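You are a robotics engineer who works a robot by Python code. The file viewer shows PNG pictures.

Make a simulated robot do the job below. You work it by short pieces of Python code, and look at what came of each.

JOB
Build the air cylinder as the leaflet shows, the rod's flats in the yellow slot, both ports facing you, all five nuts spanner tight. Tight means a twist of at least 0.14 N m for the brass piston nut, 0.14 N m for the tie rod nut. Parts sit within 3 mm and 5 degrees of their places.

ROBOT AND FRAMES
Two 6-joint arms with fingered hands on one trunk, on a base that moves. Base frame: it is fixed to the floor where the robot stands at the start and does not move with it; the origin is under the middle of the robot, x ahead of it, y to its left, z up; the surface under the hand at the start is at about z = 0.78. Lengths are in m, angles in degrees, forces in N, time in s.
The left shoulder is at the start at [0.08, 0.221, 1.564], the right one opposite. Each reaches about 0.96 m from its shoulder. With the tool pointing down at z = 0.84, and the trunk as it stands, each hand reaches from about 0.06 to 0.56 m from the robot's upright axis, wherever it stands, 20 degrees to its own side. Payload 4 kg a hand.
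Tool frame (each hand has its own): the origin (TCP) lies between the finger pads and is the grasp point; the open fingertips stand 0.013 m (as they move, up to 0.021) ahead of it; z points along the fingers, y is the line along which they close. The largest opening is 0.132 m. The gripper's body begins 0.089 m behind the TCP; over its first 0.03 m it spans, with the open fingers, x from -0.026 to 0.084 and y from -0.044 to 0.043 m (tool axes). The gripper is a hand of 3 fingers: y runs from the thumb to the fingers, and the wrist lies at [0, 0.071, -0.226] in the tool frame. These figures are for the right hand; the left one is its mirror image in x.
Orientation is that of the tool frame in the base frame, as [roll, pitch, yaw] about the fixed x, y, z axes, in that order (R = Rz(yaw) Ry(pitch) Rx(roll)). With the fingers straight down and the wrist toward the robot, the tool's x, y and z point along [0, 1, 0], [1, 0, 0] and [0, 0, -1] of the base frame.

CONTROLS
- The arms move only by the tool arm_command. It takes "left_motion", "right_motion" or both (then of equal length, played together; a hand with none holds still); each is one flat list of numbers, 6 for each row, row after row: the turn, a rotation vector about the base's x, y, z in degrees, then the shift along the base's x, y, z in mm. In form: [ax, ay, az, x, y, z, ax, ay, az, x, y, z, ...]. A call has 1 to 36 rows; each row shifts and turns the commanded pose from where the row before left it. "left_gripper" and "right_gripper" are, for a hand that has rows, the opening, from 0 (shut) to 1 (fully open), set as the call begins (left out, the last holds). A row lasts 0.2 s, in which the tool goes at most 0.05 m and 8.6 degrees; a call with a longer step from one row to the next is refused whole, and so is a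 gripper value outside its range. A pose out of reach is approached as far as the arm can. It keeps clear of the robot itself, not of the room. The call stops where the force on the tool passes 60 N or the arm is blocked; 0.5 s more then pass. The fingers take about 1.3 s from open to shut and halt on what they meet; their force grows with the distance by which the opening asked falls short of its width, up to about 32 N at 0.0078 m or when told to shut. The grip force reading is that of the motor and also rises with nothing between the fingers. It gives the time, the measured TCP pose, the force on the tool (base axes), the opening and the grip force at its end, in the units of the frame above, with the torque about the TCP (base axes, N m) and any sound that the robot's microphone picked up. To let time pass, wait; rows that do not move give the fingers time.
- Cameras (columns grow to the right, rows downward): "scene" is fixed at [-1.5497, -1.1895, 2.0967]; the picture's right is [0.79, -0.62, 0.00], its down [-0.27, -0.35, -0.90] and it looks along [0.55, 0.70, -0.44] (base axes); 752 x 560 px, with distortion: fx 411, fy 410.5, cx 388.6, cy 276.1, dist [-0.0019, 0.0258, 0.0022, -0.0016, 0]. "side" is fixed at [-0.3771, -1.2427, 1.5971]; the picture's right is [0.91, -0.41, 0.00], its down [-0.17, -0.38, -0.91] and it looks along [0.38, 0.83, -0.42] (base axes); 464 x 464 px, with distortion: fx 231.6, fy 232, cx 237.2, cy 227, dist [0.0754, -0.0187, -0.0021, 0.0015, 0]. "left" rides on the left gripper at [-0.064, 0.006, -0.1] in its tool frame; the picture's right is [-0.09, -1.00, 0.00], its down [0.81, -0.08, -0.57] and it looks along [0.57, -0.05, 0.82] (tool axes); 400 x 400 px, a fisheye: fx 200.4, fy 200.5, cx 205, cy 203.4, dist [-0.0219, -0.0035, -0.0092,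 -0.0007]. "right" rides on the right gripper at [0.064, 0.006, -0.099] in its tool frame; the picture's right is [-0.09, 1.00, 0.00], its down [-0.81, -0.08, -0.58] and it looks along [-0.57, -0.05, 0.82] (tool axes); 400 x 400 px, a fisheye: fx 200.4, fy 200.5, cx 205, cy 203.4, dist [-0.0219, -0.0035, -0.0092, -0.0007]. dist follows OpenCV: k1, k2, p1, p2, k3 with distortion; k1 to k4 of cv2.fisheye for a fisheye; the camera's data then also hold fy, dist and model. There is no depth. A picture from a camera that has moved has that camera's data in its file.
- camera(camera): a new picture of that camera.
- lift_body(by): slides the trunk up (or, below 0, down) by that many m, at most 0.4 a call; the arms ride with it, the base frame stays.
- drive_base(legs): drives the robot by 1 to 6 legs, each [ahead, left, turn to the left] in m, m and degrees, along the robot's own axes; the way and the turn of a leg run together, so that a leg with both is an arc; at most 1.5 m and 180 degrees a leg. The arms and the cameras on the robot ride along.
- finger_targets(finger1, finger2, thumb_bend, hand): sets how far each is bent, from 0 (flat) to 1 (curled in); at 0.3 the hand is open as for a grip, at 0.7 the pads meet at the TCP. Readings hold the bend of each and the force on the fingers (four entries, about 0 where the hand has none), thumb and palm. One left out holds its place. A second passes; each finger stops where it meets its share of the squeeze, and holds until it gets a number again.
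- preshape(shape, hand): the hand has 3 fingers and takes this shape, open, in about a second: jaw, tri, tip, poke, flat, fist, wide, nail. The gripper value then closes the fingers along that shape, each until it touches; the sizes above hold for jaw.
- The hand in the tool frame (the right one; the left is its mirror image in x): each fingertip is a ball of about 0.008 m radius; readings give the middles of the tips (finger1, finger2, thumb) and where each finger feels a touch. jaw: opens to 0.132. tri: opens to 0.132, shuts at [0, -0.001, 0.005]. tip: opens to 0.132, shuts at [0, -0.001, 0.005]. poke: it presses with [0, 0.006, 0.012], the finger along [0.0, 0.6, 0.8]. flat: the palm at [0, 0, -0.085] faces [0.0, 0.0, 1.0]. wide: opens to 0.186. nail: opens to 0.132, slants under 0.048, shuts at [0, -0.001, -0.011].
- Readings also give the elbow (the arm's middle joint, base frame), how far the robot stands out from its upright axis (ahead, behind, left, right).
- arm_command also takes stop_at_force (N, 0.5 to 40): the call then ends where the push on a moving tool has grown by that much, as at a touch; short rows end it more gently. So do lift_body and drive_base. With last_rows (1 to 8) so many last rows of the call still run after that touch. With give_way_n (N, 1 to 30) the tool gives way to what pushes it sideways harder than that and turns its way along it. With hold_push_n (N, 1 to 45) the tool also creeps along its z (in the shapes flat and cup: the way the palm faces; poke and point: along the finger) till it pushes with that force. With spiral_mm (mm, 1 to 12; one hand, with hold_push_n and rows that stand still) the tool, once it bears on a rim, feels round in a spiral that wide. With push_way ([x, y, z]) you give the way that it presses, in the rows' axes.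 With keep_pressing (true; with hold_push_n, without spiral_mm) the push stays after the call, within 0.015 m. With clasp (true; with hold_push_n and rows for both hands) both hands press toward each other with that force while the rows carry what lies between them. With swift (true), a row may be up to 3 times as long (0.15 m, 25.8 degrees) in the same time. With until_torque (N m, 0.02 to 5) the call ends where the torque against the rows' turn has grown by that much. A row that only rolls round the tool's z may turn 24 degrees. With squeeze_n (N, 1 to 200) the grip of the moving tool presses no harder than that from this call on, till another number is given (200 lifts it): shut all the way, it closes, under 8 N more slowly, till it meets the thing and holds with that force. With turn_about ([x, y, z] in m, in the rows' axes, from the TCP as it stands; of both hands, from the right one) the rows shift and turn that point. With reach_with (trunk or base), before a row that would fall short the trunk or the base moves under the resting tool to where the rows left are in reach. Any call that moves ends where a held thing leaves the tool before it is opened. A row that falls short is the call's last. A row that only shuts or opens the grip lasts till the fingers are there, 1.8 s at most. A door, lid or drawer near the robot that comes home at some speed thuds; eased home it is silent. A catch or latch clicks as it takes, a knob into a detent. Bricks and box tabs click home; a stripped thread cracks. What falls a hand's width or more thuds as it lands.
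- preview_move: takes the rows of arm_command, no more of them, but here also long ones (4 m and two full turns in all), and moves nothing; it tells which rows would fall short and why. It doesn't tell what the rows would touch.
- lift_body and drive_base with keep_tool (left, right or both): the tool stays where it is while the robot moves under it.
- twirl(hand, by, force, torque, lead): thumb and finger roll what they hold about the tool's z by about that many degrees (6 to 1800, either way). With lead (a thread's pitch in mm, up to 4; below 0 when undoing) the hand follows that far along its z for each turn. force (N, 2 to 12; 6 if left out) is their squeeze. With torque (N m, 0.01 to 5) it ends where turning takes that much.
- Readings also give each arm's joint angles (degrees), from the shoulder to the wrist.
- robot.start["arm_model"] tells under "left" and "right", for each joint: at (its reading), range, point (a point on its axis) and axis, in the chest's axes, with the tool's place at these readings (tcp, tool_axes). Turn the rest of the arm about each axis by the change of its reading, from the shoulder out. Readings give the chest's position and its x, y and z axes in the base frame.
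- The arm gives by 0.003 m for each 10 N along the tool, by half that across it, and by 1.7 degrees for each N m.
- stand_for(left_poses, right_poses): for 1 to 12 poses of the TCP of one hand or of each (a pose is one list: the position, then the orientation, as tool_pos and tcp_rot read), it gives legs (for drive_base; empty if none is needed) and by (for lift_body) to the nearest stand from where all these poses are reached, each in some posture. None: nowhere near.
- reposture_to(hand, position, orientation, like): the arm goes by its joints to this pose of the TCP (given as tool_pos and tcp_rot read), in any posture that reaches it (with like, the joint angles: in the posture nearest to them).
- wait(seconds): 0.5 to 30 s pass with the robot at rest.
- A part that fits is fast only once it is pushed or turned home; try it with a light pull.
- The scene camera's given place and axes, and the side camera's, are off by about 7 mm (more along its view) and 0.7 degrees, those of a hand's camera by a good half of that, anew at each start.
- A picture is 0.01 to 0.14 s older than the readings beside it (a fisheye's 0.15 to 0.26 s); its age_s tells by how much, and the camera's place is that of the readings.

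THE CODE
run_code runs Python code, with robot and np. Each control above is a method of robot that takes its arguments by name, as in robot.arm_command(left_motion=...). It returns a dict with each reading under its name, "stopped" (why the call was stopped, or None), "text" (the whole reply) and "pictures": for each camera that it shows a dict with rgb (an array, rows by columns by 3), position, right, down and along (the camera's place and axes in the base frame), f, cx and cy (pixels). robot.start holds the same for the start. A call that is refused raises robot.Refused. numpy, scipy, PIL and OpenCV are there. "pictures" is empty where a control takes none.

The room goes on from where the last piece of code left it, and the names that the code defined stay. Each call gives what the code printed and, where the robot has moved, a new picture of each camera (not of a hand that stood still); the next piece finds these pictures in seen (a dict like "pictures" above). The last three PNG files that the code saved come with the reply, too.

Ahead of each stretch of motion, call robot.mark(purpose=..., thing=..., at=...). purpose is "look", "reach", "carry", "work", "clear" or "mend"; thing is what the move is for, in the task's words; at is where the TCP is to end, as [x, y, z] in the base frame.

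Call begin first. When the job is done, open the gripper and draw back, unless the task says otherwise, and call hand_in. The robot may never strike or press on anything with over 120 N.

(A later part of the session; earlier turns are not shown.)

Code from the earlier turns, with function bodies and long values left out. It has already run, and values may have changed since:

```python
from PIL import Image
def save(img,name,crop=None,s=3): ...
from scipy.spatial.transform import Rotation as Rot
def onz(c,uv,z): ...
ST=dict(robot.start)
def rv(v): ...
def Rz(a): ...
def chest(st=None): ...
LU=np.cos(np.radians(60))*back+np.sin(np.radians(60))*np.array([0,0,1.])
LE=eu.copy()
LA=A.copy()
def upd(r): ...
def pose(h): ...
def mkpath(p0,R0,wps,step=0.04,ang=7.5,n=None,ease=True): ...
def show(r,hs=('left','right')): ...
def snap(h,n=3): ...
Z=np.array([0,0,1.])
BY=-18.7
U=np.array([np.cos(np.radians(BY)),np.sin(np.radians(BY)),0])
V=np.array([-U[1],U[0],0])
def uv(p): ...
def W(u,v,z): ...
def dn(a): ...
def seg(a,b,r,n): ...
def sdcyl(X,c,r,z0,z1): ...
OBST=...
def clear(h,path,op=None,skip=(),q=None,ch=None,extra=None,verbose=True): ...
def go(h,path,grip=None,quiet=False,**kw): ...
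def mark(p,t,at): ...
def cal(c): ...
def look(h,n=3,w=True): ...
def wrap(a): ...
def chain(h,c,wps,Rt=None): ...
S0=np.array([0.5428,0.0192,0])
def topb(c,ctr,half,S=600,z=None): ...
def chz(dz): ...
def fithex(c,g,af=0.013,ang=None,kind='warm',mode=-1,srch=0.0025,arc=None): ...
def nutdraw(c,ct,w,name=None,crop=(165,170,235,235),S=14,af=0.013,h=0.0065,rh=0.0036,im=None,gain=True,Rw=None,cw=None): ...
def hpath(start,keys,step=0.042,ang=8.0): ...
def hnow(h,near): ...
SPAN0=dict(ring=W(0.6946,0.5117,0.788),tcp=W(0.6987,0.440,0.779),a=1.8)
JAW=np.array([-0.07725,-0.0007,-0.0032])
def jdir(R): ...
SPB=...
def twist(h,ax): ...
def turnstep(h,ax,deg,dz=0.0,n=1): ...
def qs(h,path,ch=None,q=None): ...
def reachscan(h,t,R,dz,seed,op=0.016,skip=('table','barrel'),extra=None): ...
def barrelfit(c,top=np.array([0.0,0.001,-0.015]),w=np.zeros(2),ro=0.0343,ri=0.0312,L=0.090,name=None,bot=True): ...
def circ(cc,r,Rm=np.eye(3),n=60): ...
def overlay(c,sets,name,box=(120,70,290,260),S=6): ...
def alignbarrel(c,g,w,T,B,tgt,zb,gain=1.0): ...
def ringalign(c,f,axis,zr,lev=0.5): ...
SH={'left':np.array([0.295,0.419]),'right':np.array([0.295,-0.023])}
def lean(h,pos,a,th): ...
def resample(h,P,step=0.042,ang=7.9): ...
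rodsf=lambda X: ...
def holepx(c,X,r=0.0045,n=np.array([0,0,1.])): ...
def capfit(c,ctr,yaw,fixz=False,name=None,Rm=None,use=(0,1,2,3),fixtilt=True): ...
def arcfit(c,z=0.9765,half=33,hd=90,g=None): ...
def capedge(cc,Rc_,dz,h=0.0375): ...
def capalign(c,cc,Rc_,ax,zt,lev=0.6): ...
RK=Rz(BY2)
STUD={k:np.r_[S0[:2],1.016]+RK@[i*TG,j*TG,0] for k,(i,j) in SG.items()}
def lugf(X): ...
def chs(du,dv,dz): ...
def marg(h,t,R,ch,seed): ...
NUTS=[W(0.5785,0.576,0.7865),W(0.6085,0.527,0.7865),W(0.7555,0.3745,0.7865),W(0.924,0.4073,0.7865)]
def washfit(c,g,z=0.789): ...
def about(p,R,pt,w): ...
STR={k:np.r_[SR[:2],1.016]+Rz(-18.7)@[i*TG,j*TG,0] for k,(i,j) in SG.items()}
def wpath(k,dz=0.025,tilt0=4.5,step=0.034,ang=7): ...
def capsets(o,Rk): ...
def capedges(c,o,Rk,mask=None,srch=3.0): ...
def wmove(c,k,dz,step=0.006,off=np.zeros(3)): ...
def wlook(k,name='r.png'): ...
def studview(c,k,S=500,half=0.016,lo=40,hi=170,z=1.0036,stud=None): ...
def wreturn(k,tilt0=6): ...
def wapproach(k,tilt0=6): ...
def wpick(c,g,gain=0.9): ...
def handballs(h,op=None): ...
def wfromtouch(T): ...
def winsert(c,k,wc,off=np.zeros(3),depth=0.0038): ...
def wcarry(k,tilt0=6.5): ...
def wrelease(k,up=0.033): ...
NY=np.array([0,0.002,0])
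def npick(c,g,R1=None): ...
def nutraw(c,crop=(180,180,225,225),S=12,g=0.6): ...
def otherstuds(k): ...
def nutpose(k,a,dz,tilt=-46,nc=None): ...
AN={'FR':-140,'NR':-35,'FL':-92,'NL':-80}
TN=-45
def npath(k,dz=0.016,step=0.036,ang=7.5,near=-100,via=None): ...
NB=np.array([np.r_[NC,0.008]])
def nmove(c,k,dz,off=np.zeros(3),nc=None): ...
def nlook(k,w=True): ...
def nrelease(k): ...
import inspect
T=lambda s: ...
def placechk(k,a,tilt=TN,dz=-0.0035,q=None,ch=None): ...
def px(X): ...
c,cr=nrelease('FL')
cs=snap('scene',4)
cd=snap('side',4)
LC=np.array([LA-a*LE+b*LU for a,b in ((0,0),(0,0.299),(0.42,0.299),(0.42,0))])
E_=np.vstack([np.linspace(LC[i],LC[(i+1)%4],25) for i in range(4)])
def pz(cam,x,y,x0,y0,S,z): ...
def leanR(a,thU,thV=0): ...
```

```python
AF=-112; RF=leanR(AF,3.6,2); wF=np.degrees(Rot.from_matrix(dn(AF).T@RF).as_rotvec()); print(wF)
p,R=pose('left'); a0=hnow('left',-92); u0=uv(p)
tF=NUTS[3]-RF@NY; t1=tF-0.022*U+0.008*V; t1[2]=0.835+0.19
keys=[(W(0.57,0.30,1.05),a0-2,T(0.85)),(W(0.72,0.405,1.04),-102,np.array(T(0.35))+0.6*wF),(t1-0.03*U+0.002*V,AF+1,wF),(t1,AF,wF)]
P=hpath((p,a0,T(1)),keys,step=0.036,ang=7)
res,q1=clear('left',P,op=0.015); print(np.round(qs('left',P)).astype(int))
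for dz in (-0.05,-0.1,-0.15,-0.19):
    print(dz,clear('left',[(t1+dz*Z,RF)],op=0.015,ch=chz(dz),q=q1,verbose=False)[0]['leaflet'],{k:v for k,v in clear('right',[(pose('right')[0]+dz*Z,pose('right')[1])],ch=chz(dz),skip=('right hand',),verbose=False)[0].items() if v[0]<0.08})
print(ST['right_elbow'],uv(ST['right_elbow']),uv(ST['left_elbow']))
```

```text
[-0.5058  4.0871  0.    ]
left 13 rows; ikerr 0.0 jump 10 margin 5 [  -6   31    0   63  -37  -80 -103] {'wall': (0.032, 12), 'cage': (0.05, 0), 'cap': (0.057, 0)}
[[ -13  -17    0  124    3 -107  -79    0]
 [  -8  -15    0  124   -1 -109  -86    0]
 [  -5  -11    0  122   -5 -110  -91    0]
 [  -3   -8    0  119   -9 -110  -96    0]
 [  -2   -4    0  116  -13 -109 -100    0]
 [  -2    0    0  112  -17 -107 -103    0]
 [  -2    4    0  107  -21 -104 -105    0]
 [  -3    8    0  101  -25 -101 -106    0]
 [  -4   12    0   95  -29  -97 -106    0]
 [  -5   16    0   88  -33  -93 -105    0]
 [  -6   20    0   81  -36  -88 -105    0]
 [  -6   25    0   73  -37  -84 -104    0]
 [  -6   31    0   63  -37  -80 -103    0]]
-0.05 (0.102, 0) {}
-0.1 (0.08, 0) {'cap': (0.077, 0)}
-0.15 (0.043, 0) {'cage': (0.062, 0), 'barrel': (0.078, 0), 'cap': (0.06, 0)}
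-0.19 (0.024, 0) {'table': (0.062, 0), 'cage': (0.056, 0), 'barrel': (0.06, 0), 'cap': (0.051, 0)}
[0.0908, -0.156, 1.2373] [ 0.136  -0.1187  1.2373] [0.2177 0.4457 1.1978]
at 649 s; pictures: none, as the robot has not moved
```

```python
mark('reach','tie rod nut',np.r_[tF[:2],0.7925])
r=go('left',P,grip=0.015/0.132)
if r is not None and not r.get('stopped'):
    r=upd(robot.lift_body(by=-0.19)); show(r)
    c=look('left'); cr=look('right',w=False)
    g,af,an,e=fithex(c,NUTS[3],kind='lum',mode=-1,srch=0.004); print(uv(g),af,an-BY,e,'tool',uv(c['toolb'][0]),chest()[0])
    im,res=topb(c,NUTS[3],0.04,800); Image.fromarray(im).save('a.png')
    save(cr['rgb'],'r.png',(0,150,250,400),4)
```

```text
t=652.2 stopped=None
 left pos=[0.9911, 0.1048, 1.0249] rot=[179.5, -3.9, -40.9] F=[0.2, -0.1, -0.7] M=[0.0, -0.03, 0.0] open=0.0149 grip=0.0 q=[-6.1, 30.0, 0.0, 65.4, -37.3, -81.2, -103.2]
t=654.9 stopped=None
 left pos=[0.9899, 0.1053, 0.8381] rot=[179.6, -4.1, -40.7] F=[0.6, -1.2, -0.6] M=[-0.02, 0.01, 0.0] open=0.0149 grip=0.0 q=[-6.1, 30.0, 0.0, 65.5, -37.3, -81.1, -103.2]
 right pos=[0.4963, -0.1091, 0.8613] rot=[-179.7, 0.0, -109.1] F=[0.1, -0.6, -0.3] M=[-0.01, 0.0, -0.02] open=0.0921 grip=0.0 q=[-30.9, -35.9, 0.0, 138.7, -21.3, -68.1, -146.9]
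[0.9268 0.4085 0.7865] 0.013314246937225957 77.23096784278663 0.1502226690170998 tool [0.9045 0.4168 0.8374] [0.2736 0.1168 1.3741]
at 655 s; pictures: scene, right, left, side, a.png, r.png
```

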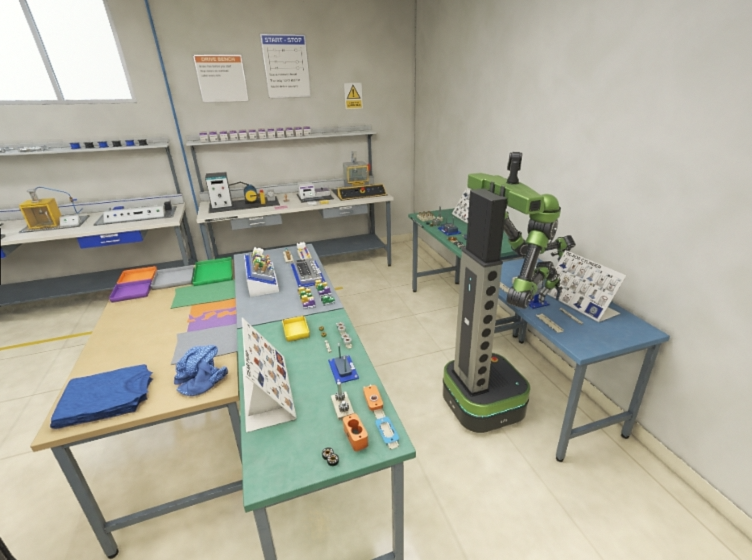

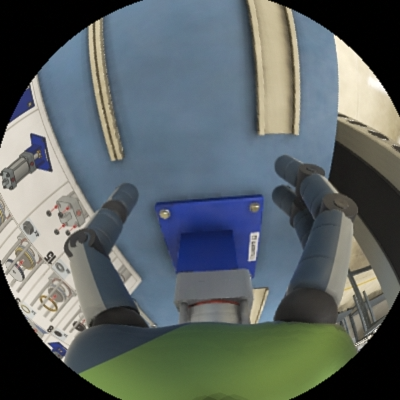

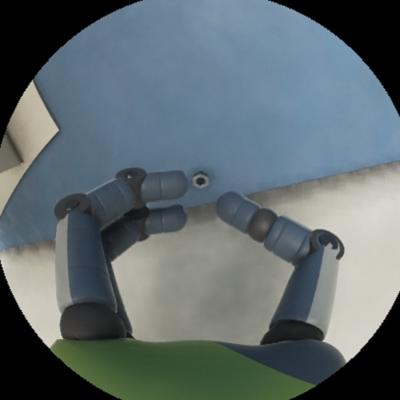

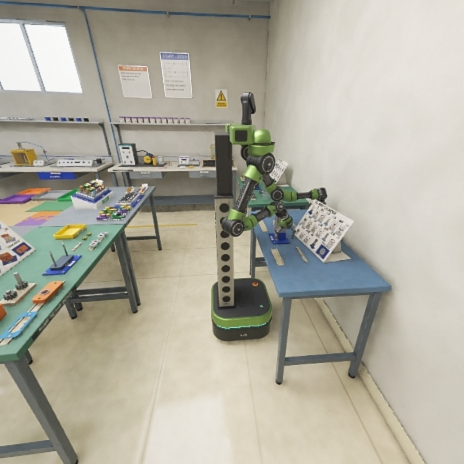

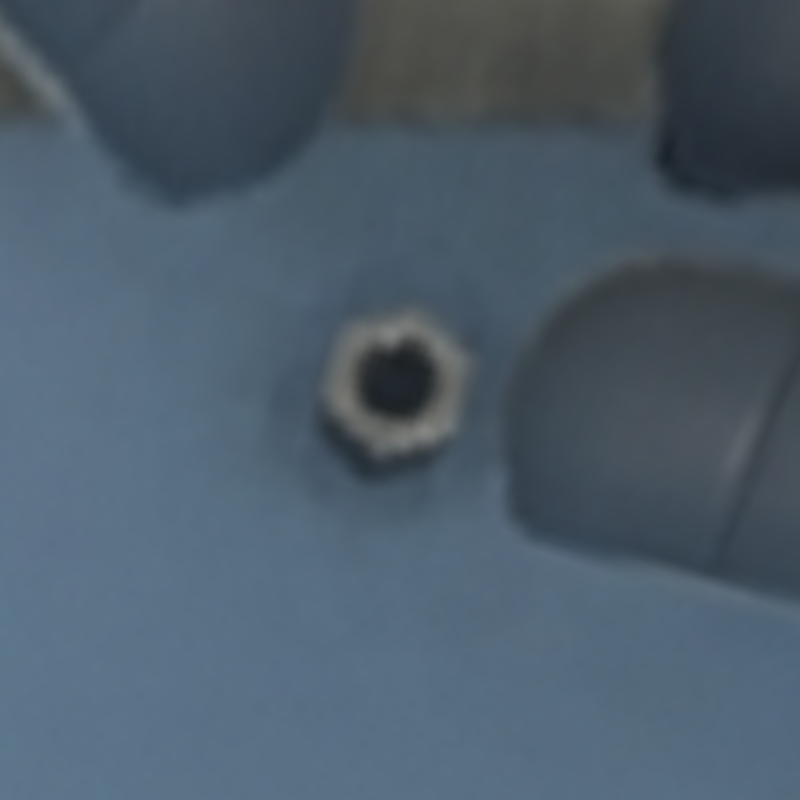

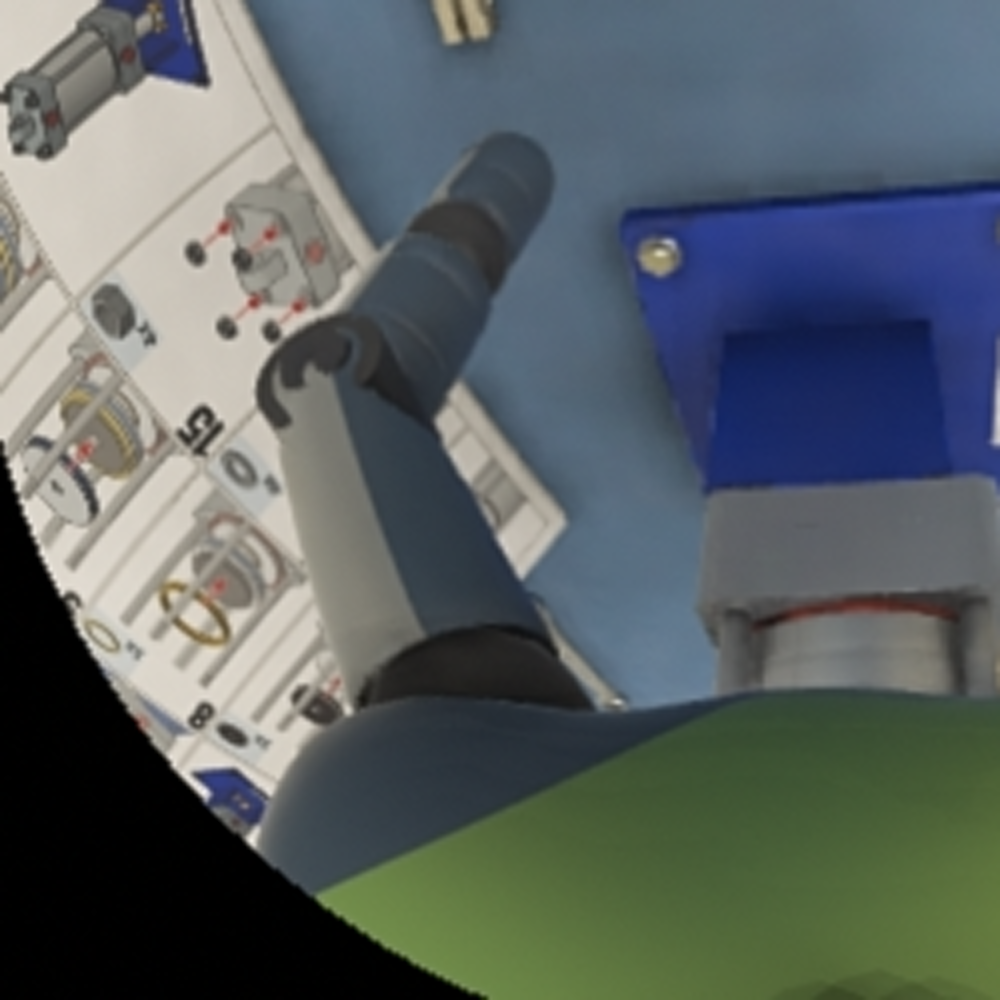

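```python
NUTS[3]=g.copy(); AF=-109; RF=leanR(AF,3.6,2); t=g-RF@NY; t[2]=0.7925
P=chain('left',c,[(t+0.012*Z-0.003*U,0.015),(t,0.007)],RF); clear('left',P+[(P[-1][0]-0.016*Z,P[-1][1])],op=0.015,skip=('table',))
r=go('left',P,stop_at_force=4)
c=look('left'); g,af,an,e=fithex(c,g,kind='lum',mode=-1); print(uv(g),af,an-BY,e,'tool',uv(c['toolb'][0]),ST['left_mean force'])
Rw=Rz(an-90)@np.diag([1,-1,-1.])
Image.fromarray(nutdraw(c,None,None,crop=(175,150,235,210),S=12,Rw=Rw,cw=g-0.00325*Z)).save('l.png')
cs=snap('scene',3); cd=snap('side',3); save(cd['rgb'],'a.png',(260,165,360,255),9)
```

```text
left 6 rows; ikerr 0.0 jump 6 margin 36 [ -6  40   0  38 -40 -69 -89] {'wall': (0.009, 4), 'leaflet': (0.013, 2)}
t=657.9 stopped=None
 left pos=[1.0086, 0.0928, 0.7918] rot=[179.3, -4.0, -37.8] F=[-0.3, 0.8, 0.2] M=[-0.01, 0.03, 0.0] open=0.0149 grip=0.1 q=[-6.5, 37.2, 0.0, 45.5, -39.3, -73.3, -92.6]
[0.9246 0.4097 0.7865] 0.012323738388240022 72.6020980803251 0.11629558177938915 tool [0.9259 0.4106 0.7918] [-0.12, -0.34, 0.05]
at 658 s; pictures: scene, left, side, l.png, a.png
```

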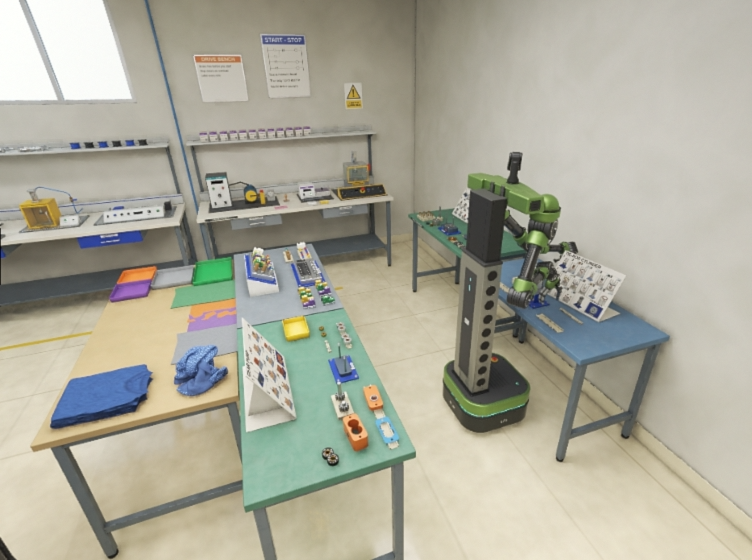

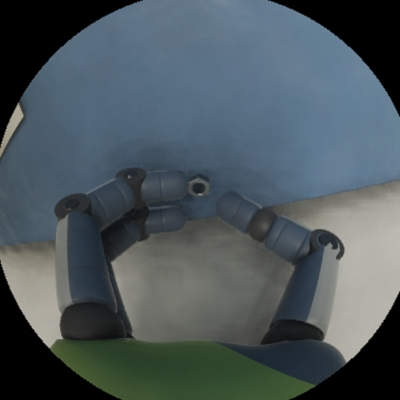

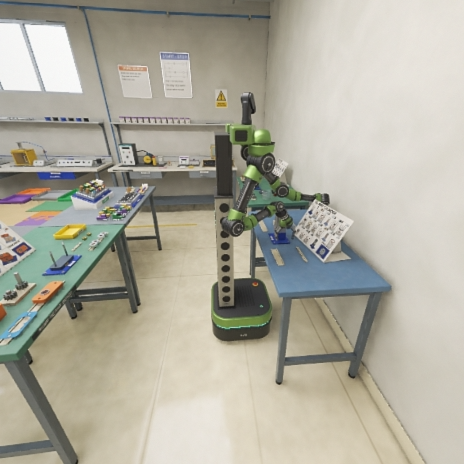

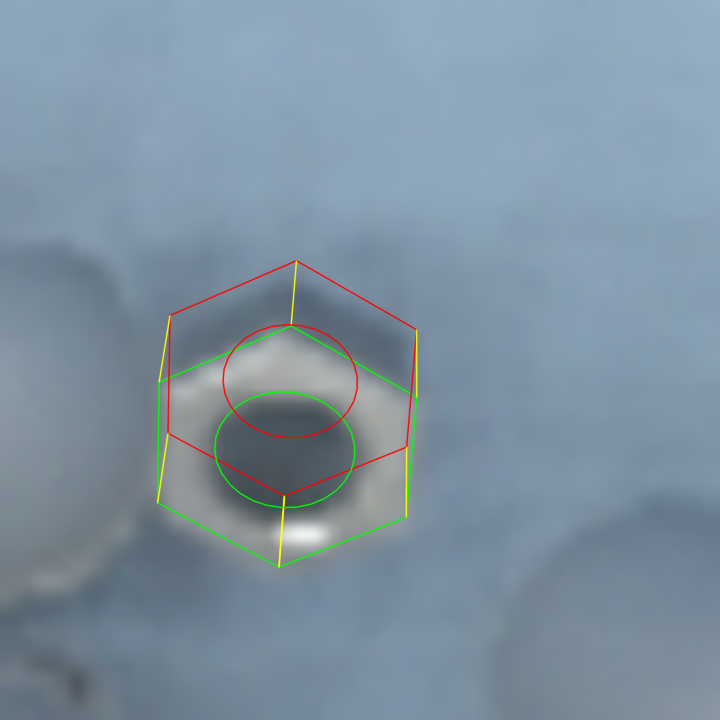

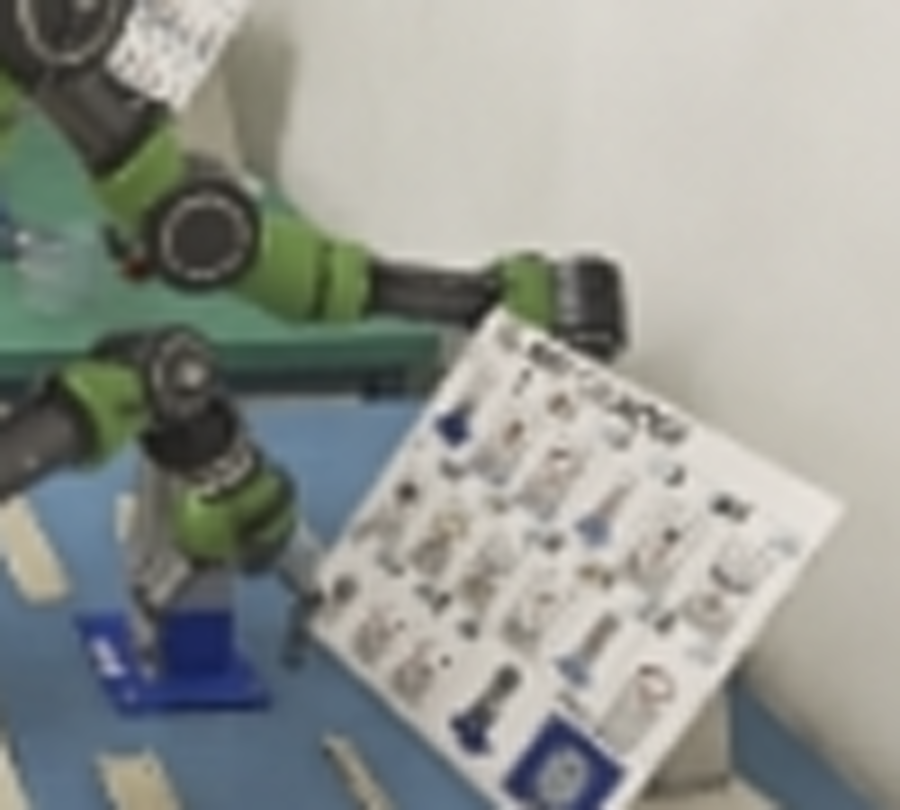

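```python
g2=g+0.0009*c['toolb'][1][:,0]; c2=npick(c,g2)
```

```text
tips [[-0.0122, 0.0159, -0.0118], [0.0116, 0.016, -0.0104], [0.0001, -0.0153, -0.0122]] ff [0.1, 0.0, 0.0, 0.0, 2.9, 0.0] bend [0.71, 0.71, 0.51] {'left_touch': [None, None, [-0.0046, -0.0138, -0.0022]], 'the left tool went since the first touch': [-0.0005, 0.0017, -0.0056]}
t=662.2 stopped=None
 left pos=[1.011, 0.0919, 0.778] rot=[179.3, -4.0, -37.8] F=[1.2, -0.7, 2.4] M=[-0.04, 0.03, 0.03] open=0.0024 grip=5.2 q=[-6.5, 38.4, 0.0, 41.2, -39.9, -70.8, -90.5]
 tips [[-0.0123, 0.0097, -0.0115], [0.0116, 0.0088, -0.0112], [0.0001, -0.0105, -0.0131]] ff [3.3, 3.2, 0.0, 0.0, 4.9, 0.0] bend [0.74, 0.74, 0.57] {'left_touch': [[-0.0072, 0.0036, -0.0037], [0.0061, 0.0042, -0.006], [0.0001, -0.0045, -0.0081]], 'the left tool went since the first touch': [-0.0005, 0.0017, -0.0056]}
t=663.5 stopped=None
 left pos=[1.0101, 0.0923, 0.7963] rot=[179.3, -4.0, -37.8] F=[-0.4, -0.2, 0.2] M=[-0.01, 0.01, -0.01] open=0.0011 grip=5.1 q=[-6.5, 36.9, 0.0, 47.0, -39.1, -74.2, -93.4]
 tips [[-0.0123, 0.0097, -0.0115], [0.0116, 0.0088, -0.0112], [0.0002, -0.0076, -0.0139]] ff [3.2, 3.0, 0.0, 0.0, 3.4, 0.0] bend [0.74, 0.74, 0.58] {'left_touch': [[-0.0077, 0.0031, -0.0041], [0.0077, 0.0024, -0.0039], [-0.0006, -0.0015, -0.0095]], 'the left tool went since the first touch': [-0.0005, 0.0017, -0.0056]}
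 tips [[-0.0123, 0.0097, -0.0115], [0.0116, 0.0088, -0.0112], [0.0002, -0.0076, -0.0139]] ff [3.2, 2.9, 0.0, 0.1, 3.5, 0.0] bend [0.74, 0.74, 0.58] {'left_touch': [[-0.0075, 0.0033, -0.0043], [0.0074, 0.0031, -0.0043], [-0.0006, -0.0019, -0.0092]], 'the left tool went since the first touch': [-0.0005, 0.0017, -0.0056]}
at 664 s; pictures: scene, left, side, l.png
```

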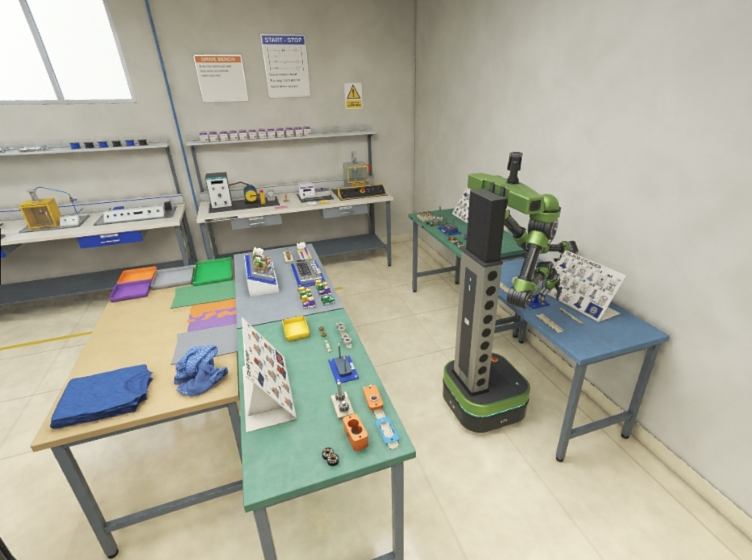

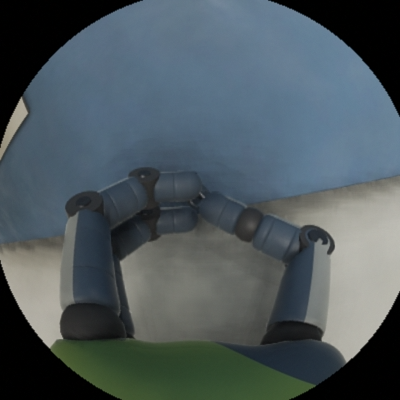

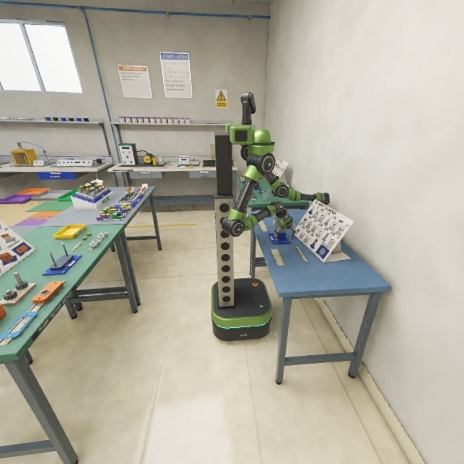

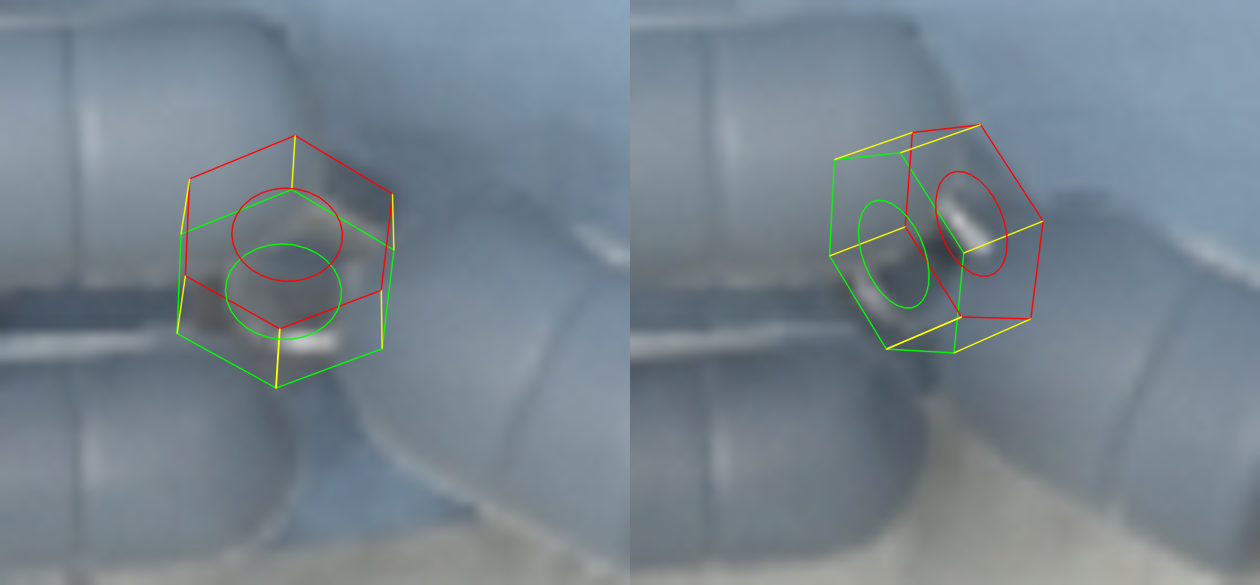

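```python
cz=chest()[0][2]; print(cz,SPAN0)
def spose(k,a,zc=1.0069,stud=None): 
    R=dn(a); return np.r_[(stud or STUD)[k][:2],zc]-R@JAW,R
def othernuts(k,stud=None):
    st=stud or STUD
    return lambda X:np.min([np.minimum(sdcyl(X,st[j][:2],0.0042,0.99,1.016),sdcyl(X,st[j][:2],0.008,0.99,1.0105)) for j in st if j!=k],axis=0)
def seedq(h,a,az):
    rel=wrap(a-az); return [az,0,0,110,-10*np.sign(rel),-90,rel if h=='left' else -rel]
for zc in (1.52,1.535,1.55,1.565,1.585):
    dz=zc-cz; ch=chz(dz); print('chest',zc,'NL place',[marg('left',*nutpose('NL',a,d_,TN),ch,[-30,-25,0,125,0,-100,-50])[0] for a in (-65,-80,-95) for d_ in (-0.004,0.03)],'spanner pick',[marg('left',W(0.6987,0.440,z_),dn(1.8),ch,[0,30,0,40,0,-100,0])[0] for z_ in (0.777,0.80,0.82)])
    for k in STUD:
        ok=[]
        for a in range(-260,200,10):
            t,Rr=spose(k,a); wv=uv(t+Rr@[0,0.071,-0.226])[:2]-SH['left']; az=np.degrees(np.arctan2(wv[1],wv[0]))
            if abs(a-az)>180: continue
            X=np.vstack([handballs('left',0.008),SPB]); Xw=X[:,:3]@Rr.T+t
            cl=min((othernuts(k)(Xw)-X[:,3]).min(),(OBST['lug'](Xw)-X[:,3]).min())
            if cl<0.003: continue
            m,q=marg('left',t,Rr,ch,seedq('left',a,az))
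            if m>=2: ok.append(a)
        print('  ',k,ok)
```

```text
1.3741 {'ring': array([0.822, 0.262, 0.788]), 'tcp': array([0.8029, 0.1928, 0.779 ]), 'a': 1.8}
chest 1.52 NL place [12, 7, 14, 9, 12, 5] spanner pick [12, 6, 1]
   NL [-230, -220, -210, -200, 50, 60, 70, 80, 90, 100]
   NR [-240, -230, -220, -210, -200, -190, -180, -170, -160, -150, 40, 50, 60, 70, 80, 90, 100]
   FL [-140, -130, 60, 70]
   FR [-230, -220, -210, -200, -190, -180, -170, -160, -150, -140, -130]
chest 1.535 NL place [15, 9, 16, 11, 14, 8] spanner pick [18, 10, 5]
   NL [-230, -220, -210, -200, 50, 60, 70, 80, 90, 100, 110]
   NR [-240, -230, -220, -210, -200, -190, -180, -170, -160, -150, -140, 40, 50, 60, 70, 80, 90, 100]
   FL [-140, -130, 60, 70]
   FR [-230, -220, -210, -200, -190, -180, -170, -160, -150, -140, -130]
chest 1.55 NL place [17, 12, 19, 13, 17, 11] spanner pick [-99, 15, 8]
   NL [-230, -220, -210, -200, 50, 60, 70, 80, 90, 100, 110]
   NR [-240, -230, -220, -210, -200, -190, -180, -170, -160, -150, -140, 40, 50, 60, 70, 80, 90, 100]
   FL [-140, -130, -120, 50, 60, 70]
   FR [-230, -220, -210, -200, -190, -180, -170, -160, -150, -140, -130]
chest 1.565 NL place [20, 14, 21, 16, 19, 14] spanner pick [-99, 20, 13]
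   NL [-230, -220, -210, -200, 40, 50, 60, 70, 80, 90, 100, 110]
   NR [-240, -230, -220, -210, -200, -190, -180, -170, -160, -150, -140, -130, 40, 50, 60, 70, 80, 90, 100]
   FL [-140, -130, -120, 50, 60, 70]
   FR [-230, -220, -210, -200, -190, -180, -170, -160, -150, -140, -130, -120]
chest 1.585 NL place [23, 17, 25, 19, 23, 17] spanner pick [-99, -99, 20]
   NL [-230, -220, -210, -200, 40, 50, 60, 70, 80, 90, 100, 110]
   NR [-240, -230, -220, -210, -200, -190, -180, -170, -160, -150, -140, -130, 40, 50, 60, 70, 80, 90, 100]
   FL [-140, -130, -120, -110, 50, 60, 70]
   FR [-230, -220, -210, -200, -190, -180, -170, -160, -150, -140, -130, -120]
at 664 s; pictures: none, as the robot has not moved
```

```python
print(ST['right_fingertips'],ST['right_bend']); TT=np.array(ST['right_fingertips']); TH=TT[2]
def tpose(k,a,ph,r,z,tilt=0):
    R=dn(a)@rv([tilt,0,0]); return np.r_[STR[k][:2],z]+r*(np.cos(np.radians(ph))*U+np.sin(np.radians(ph))*V)-R@TH,R
def tballs():
    B=[]
    for i,s in ((0,1),(1,1),(2,-1)): B+=seg(TT[i],TT[i]+[0,s*0.006,-0.028],0.0086,5)
    return np.array(B)
ch=chz(1.535-cz)
for k in STUD:
    for a in (90,105,120,135,150,165,180,195,210,225,240,270):
        B=tballs(); good=[]; mm=99
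        for ph in range(a-180-80,a-180+81,20):
            t,Rr=tpose(k,a,ph,0.0145,1.0125); X=B[:,:3]@Rr.T+t
            d1=(OBST['lug'](X)-B[:,3]).min(); d2=(othernuts(k,STR)(X)-B[:,3]).min(); d3=(OBST['cap'](X[:10])-B[:10,3]).min()
            if min(d1,d2)>0.002 and d3>0.001:
                good.append(ph-a+180)
        t,Rr=tpose(k,a,a-180,0.012,1.0125); wv=uv(t+Rr@[0,0.071,-0.226])[:2]-SH['right']; az=np.degrees(np.arctan2(wv[1],wv[0]))
        m,q=marg('right',t,Rr,ch,seedq('right',a,az))
        if m>0 and len(good)>=5: print(k,a,'margin',m,np.round(q).astype(int),'arc',good[0],good[-1],len(good))
```

```text
[[0.0115, 0.0539, 0.0051], [-0.0122, 0.0535, 0.0047], [0.0009, -0.0549, 0.0046]] [0.42, 0.42, 0.42]
NL 165 margin 10 [ -75  -13    0  123  -42 -105 -103] arc -80 80 8
NL 180 margin 20 [ -74  -18    0  127  -38  -95 -114] arc -80 80 8
NL 195 margin 17 [ -71  -22    0  130  -32  -84 -127] arc -80 80 9
NL 210 margin 14 [ -66  -26    0  133  -23  -74 -144] arc -80 80 9
NL 225 margin 6 [ -58  -28    0  134   -9  -67 -166] arc -80 80 9
NL 240 margin 3 [-50 -28   0 134   7 -66 169] arc -80 80 9
NL 270 margin 16 [-36 -23   0 131  32 -83 129] arc -80 80 9
NR 150 margin 3 [ -71  -17    0  126  -43 -112  -95] arc -80 60 8
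NR 165 margin 14 [ -71  -22    0  130  -41 -101 -104] arc -80 40 7
NR 180 margin 14 [ -70  -27    0  133  -37  -90 -116] arc -80 20 6
NR 195 margin 11 [ -65  -32    0  136  -30  -78 -130] arc -80 80 6
NR 210 margin 10 [ -58  -35    0  137  -19  -67 -151] arc -80 80 6
NR 240 margin 9 [-36 -35   0 138  17 -66 154] arc -80 80 6
NR 270 margin 13 [-22 -28   0 134  36 -89 117] arc -80 80 6
FL 150 margin 6 [ -65   -6    0  116  -42 -109 -100] arc -80 80 9
FL 165 margin 16 [ -65  -10    0  120  -40  -99 -111] arc -80 80 9
FL 180 margin 23 [ -63  -15    0  124  -35  -89 -123] arc -80 80 9
FL 195 margin 20 [ -59  -18    0  127  -27  -79 -138] arc -80 80 9
FL 210 margin 15 [ -53  -21    0  129  -16  -71 -157] arc -80 80 9
FL 240 margin 13 [-39 -21   0 130  14 -71 159] arc -80 80 7
FL 270 margin 22 [-29 -15   0 125  34 -88 124] arc -80 80 9
FR 150 margin 10 [ -60  -13    0  123  -42 -105 -103] arc -80 80 7
FR 165 margin 20 [ -59  -18    0  127  -38  -95 -114] arc -80 80 9
FR 180 margin 17 [ -56  -23    0  130  -33  -84 -127] arc -80 80 9
FR 195 margin 14 [ -51  -26    0  133  -23  -74 -144] arc -80 80 9
FR 210 margin 6 [ -43  -28    0  134   -9  -67 -166] arc -80 60 8
FR 225 margin 3 [-35 -29   0 134   7 -66 169] arc -80 60 8
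FR 240 margin 14 [-27 -27   0 133  22 -73 146] arc -80 40 7
FR 270 margin 19 [-18 -19   0 128  38 -94 115] arc -80 80 6
at 664 s; pictures: none, as the robot has not moved
```

```python
for a in (-65,-80,-95): print(a,placechk('NL',a))
mark('carry','tie rod nut',nutpose('NL',AN['NL'],-0.0035,TN)[0])
r=upd(robot.lift_body(by=0.163)); show(r); print(chest()[0])
p,R=pose('left'); a0=hnow('left',-109); u0=uv(p); w0=np.degrees(Rot.from_matrix(dn(a0).T@R).as_rotvec())
k='NL'; a=AN[k]; t,Rt=nutpose(k,a,0.016,TN); u1=uv(t)
keys=[(W(0.86,0.425,0.975),a0+2,np.array(T(0.1))+w0),(W(0.70,0.405,1.0),-98,np.array(T(0.55))+0.6*w0),(W(0.55,0.315,1.04),-86,T(0.92)),(W(u1[0]+0.004,u1[1]+0.02,t[2]+0.008),a,T(1)),(t,a,T(1))]
P=hpath((p,a0,w0),keys,step=0.034,ang=7)
res,q=clear('left',P,op=0.001,skip=('table',),extra=NB); Q=qs('left',P); print(np.round(Q).astype(int))
if Q[:,-1].max()<1 and res['leaflet'][0]>0.015 and res['lug'][0]>0.008:
    r=go('left',P)
    c,e=nlook('NL'); overlay(c,capsets(S0,RK),'a.png',(130,150,280,300),7)
```

```text
-65 {'NR': 31.2, 'FL': 30.1, 'FR': 50.7, 'lug': 7.8, 'cap': 1.5, 'right hand': 79.4}
-80 {'NR': 32.9, 'FL': 29.3, 'FR': 49.6, 'lug': 6.4, 'cap': 1.7, 'right hand': 79.8}
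-95 {'NR': 34.0, 'FL': 29.1, 'FR': 50.0, 'lug': 5.8, 'cap': 1.8, 'right hand': 81.6}
t=666.4 stopped=None
 left pos=[1.0095, 0.092, 0.9581] rot=[179.3, -4.0, -37.8] F=[-0.1, -0.4, -0.6] M=[-0.02, 0.0, 0.01] open=0.0011 grip=5.5 q=[-6.5, 37.1, 0.0, 46.6, -39.1, -74.0, -93.2]
 right pos=[0.4963, -0.1081, 1.0218] rot=[-179.5, 0.0, -109.1] F=[-0.3, -0.1, 0.6] M=[0.01, 0.01, -0.01] open=0.0921 grip=0.1 q=[-30.9, -35.9, 0.0, 138.2, -21.4, -67.7, -146.8]
[0.2747 0.1167 1.5383]
left 17 rows; ikerr 0.0 jump 11 margin 4 [ -29  -30    0  133    4 -100  -50] {'wall': (0.037, 0), 'cage': (0.007, 16), 'barrel': (0.05, 16), 'lug': (0.018, 16), 'cap': (0.02, 16)}
[[  -5   31    0   58  -36  -78  -97    0]
 [  -4   25    0   68  -34  -83 -101    0]
 [  -3   21    0   77  -31  -87 -103    0]
 [  -2   17    0   84  -27  -91 -104    0]
 [  -1   13    0   91  -23  -95 -105    0]
 [   1    9    0   97  -19  -98 -105    0]
 [   2    5    0  102  -16 -101 -104    0]
 [   3    1    0  108  -12 -104 -103    0]
 [   4   -3    0  113   -9 -107 -101    0]
 [   4   -7    0  117   -6 -109  -98    0]
 [   3  -10    0  122   -3 -111  -94    0]
 [   1  -14    0  126   -1 -111  -90    0]
 [  -1  -19    0  129    1 -110  -84    0]
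 [  -6  -24    0  132    3 -108  -77    0]
 [ -12  -28    0  134    4 -105  -69    0]
 [ -20  -31    0  135    4 -102  -59    0]
 [ -29  -30    0  133    4 -100  -50    0]]
t=670.4 stopped=None
 left pos=[0.5253, 0.0527, 1.0311] rot=[134.8, 0.0, -8.5] F=[0.4, 0.4, 0.4] M=[0.02, 0.0, 0.02] open=0.001 grip=5.3 q=[-30.0, -30.3, 0.0, 134.4, 4.0, -100.7, -48.9]
nut-stud [-0.4 -0.5 18.6] F [0.7, 0.2, -0.4]
 tips [[-0.0127, 0.0086, -0.0106], [0.0116, 0.0088, -0.0112], [0.0002, -0.0076, -0.0139]] ff [3.2, 3.0, 0.0, 0.0, 3.3, 0.1] bend [0.74, 0.74, 0.58] {'left_touch': [[-0.0072, 0.0029, -0.004], [0.0078, 0.0028, -0.0037], [0.0005, -0.0021, -0.0087]], 'the left tool went since the first touch': [-0.0005, 0.0017, -0.0056]}
at 671 s; pictures: scene, right, left, side, l.png, a.png
```

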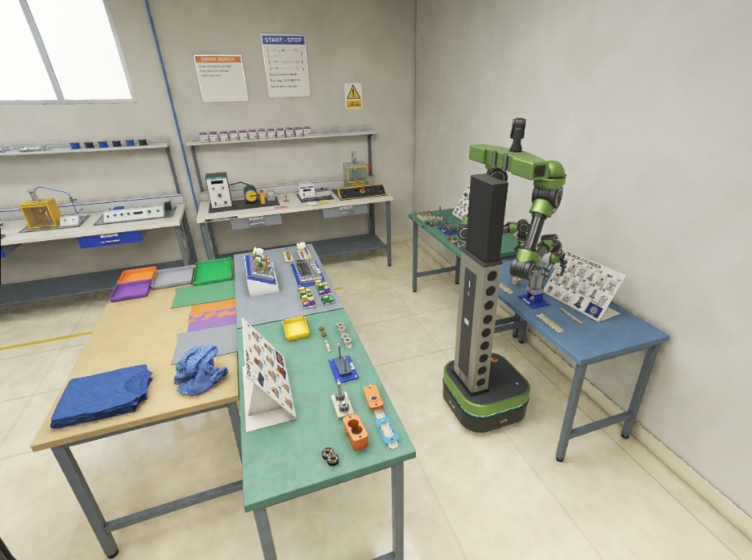

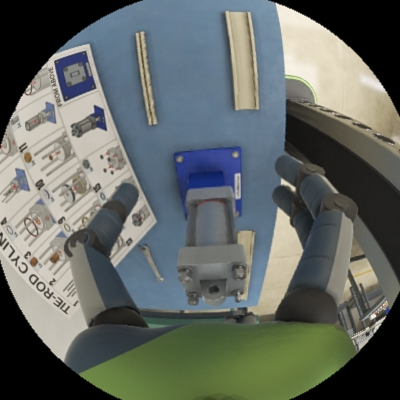

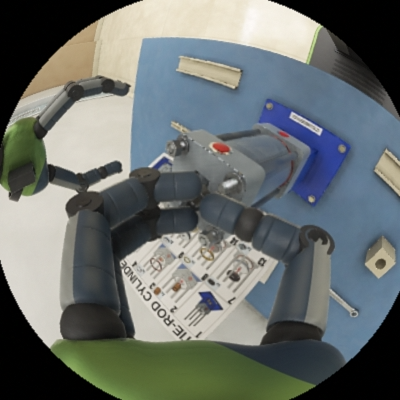

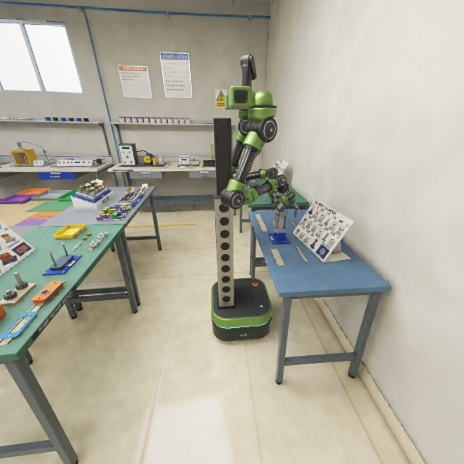

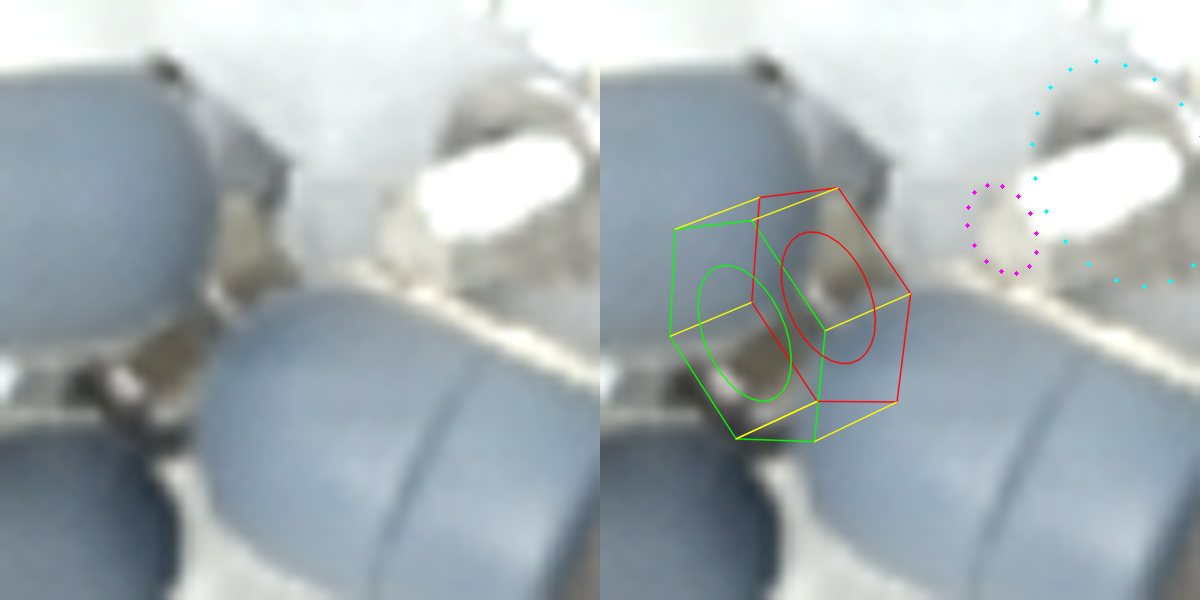

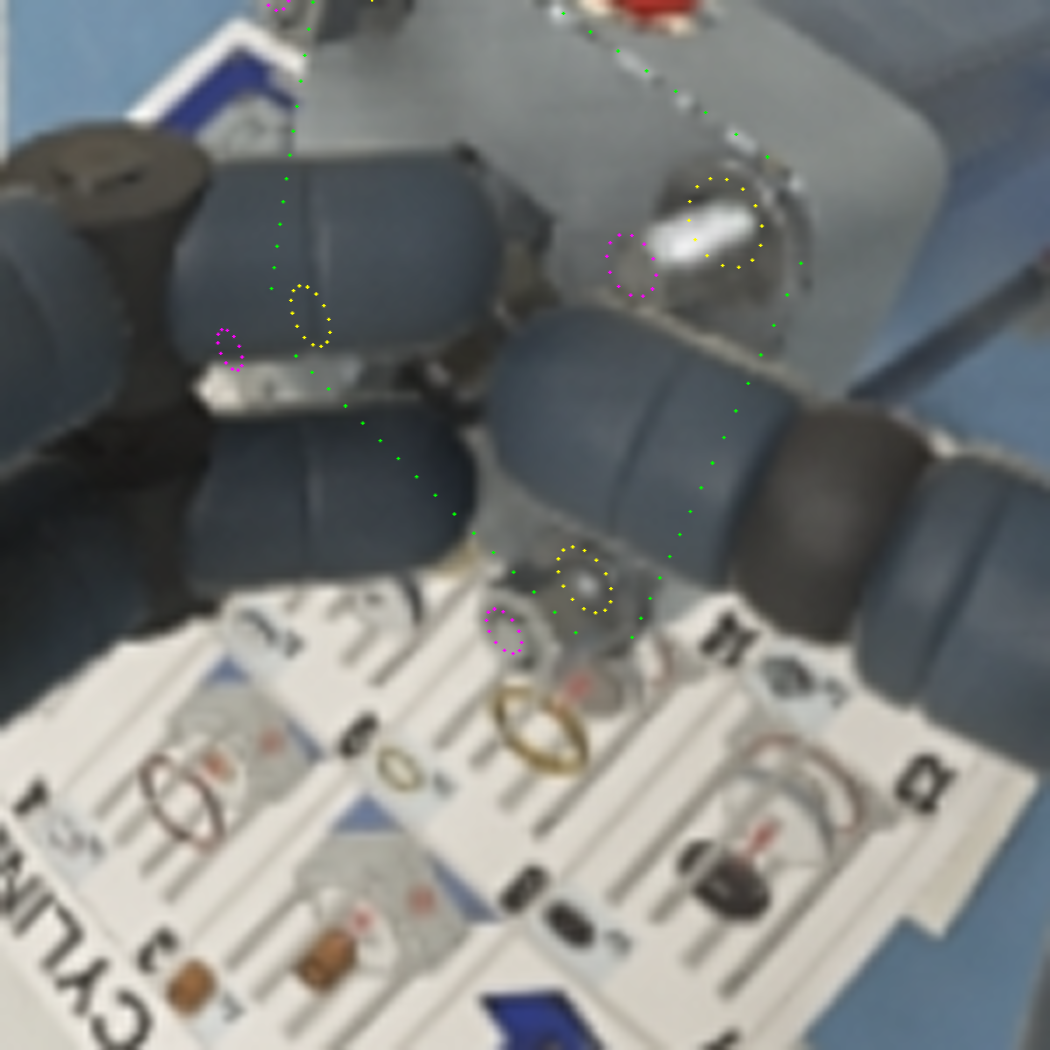

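```python
OFF=-0.0002*U+0.0011*V
p,R,d=nmove(c,'NL',0.0055,off=OFF); r=go('left',mkpath(p,R,[(p+d*[1,1,0.45],R,0.004),(p+d,R,0.004)]),stop_at_force=3)
c,e=nlook('NL')
cr=look('right',w=False); save(cr['rgb'],'r.png',(165,250,265,330),10)
```

```text
t=672.1 stopped=None
 left pos=[0.5272, 0.054, 1.019] rot=[134.7, 0.0, -8.5] F=[-0.6, -0.3, 1.0] M=[0.02, -0.03, 0.02] open=0.001 grip=5.0 q=[-29.2, -30.6, 0.0, 132.4, 4.1, -98.4, -49.9]
nut-stud [0.7 2.2 6.9] F [0.5, -0.8, 0.2]
 tips [[-0.0127, 0.0086, -0.0106], [0.0116, 0.0088, -0.0112], [0.0002, -0.0076, -0.0139]] ff [3.2, 3.1, 0.0, 0.0, 3.1, 0.0] bend [0.74, 0.74, 0.58] {'left_touch': [[-0.0073, 0.0026, -0.0037], [0.0068, 0.0028, -0.0034], [0.0005, -0.002, -0.0088]], 'the left tool went since the first touch': [-0.0005, 0.0017, -0.0056]}
at 673 s; pictures: scene, left, side, l.png, r.png
```

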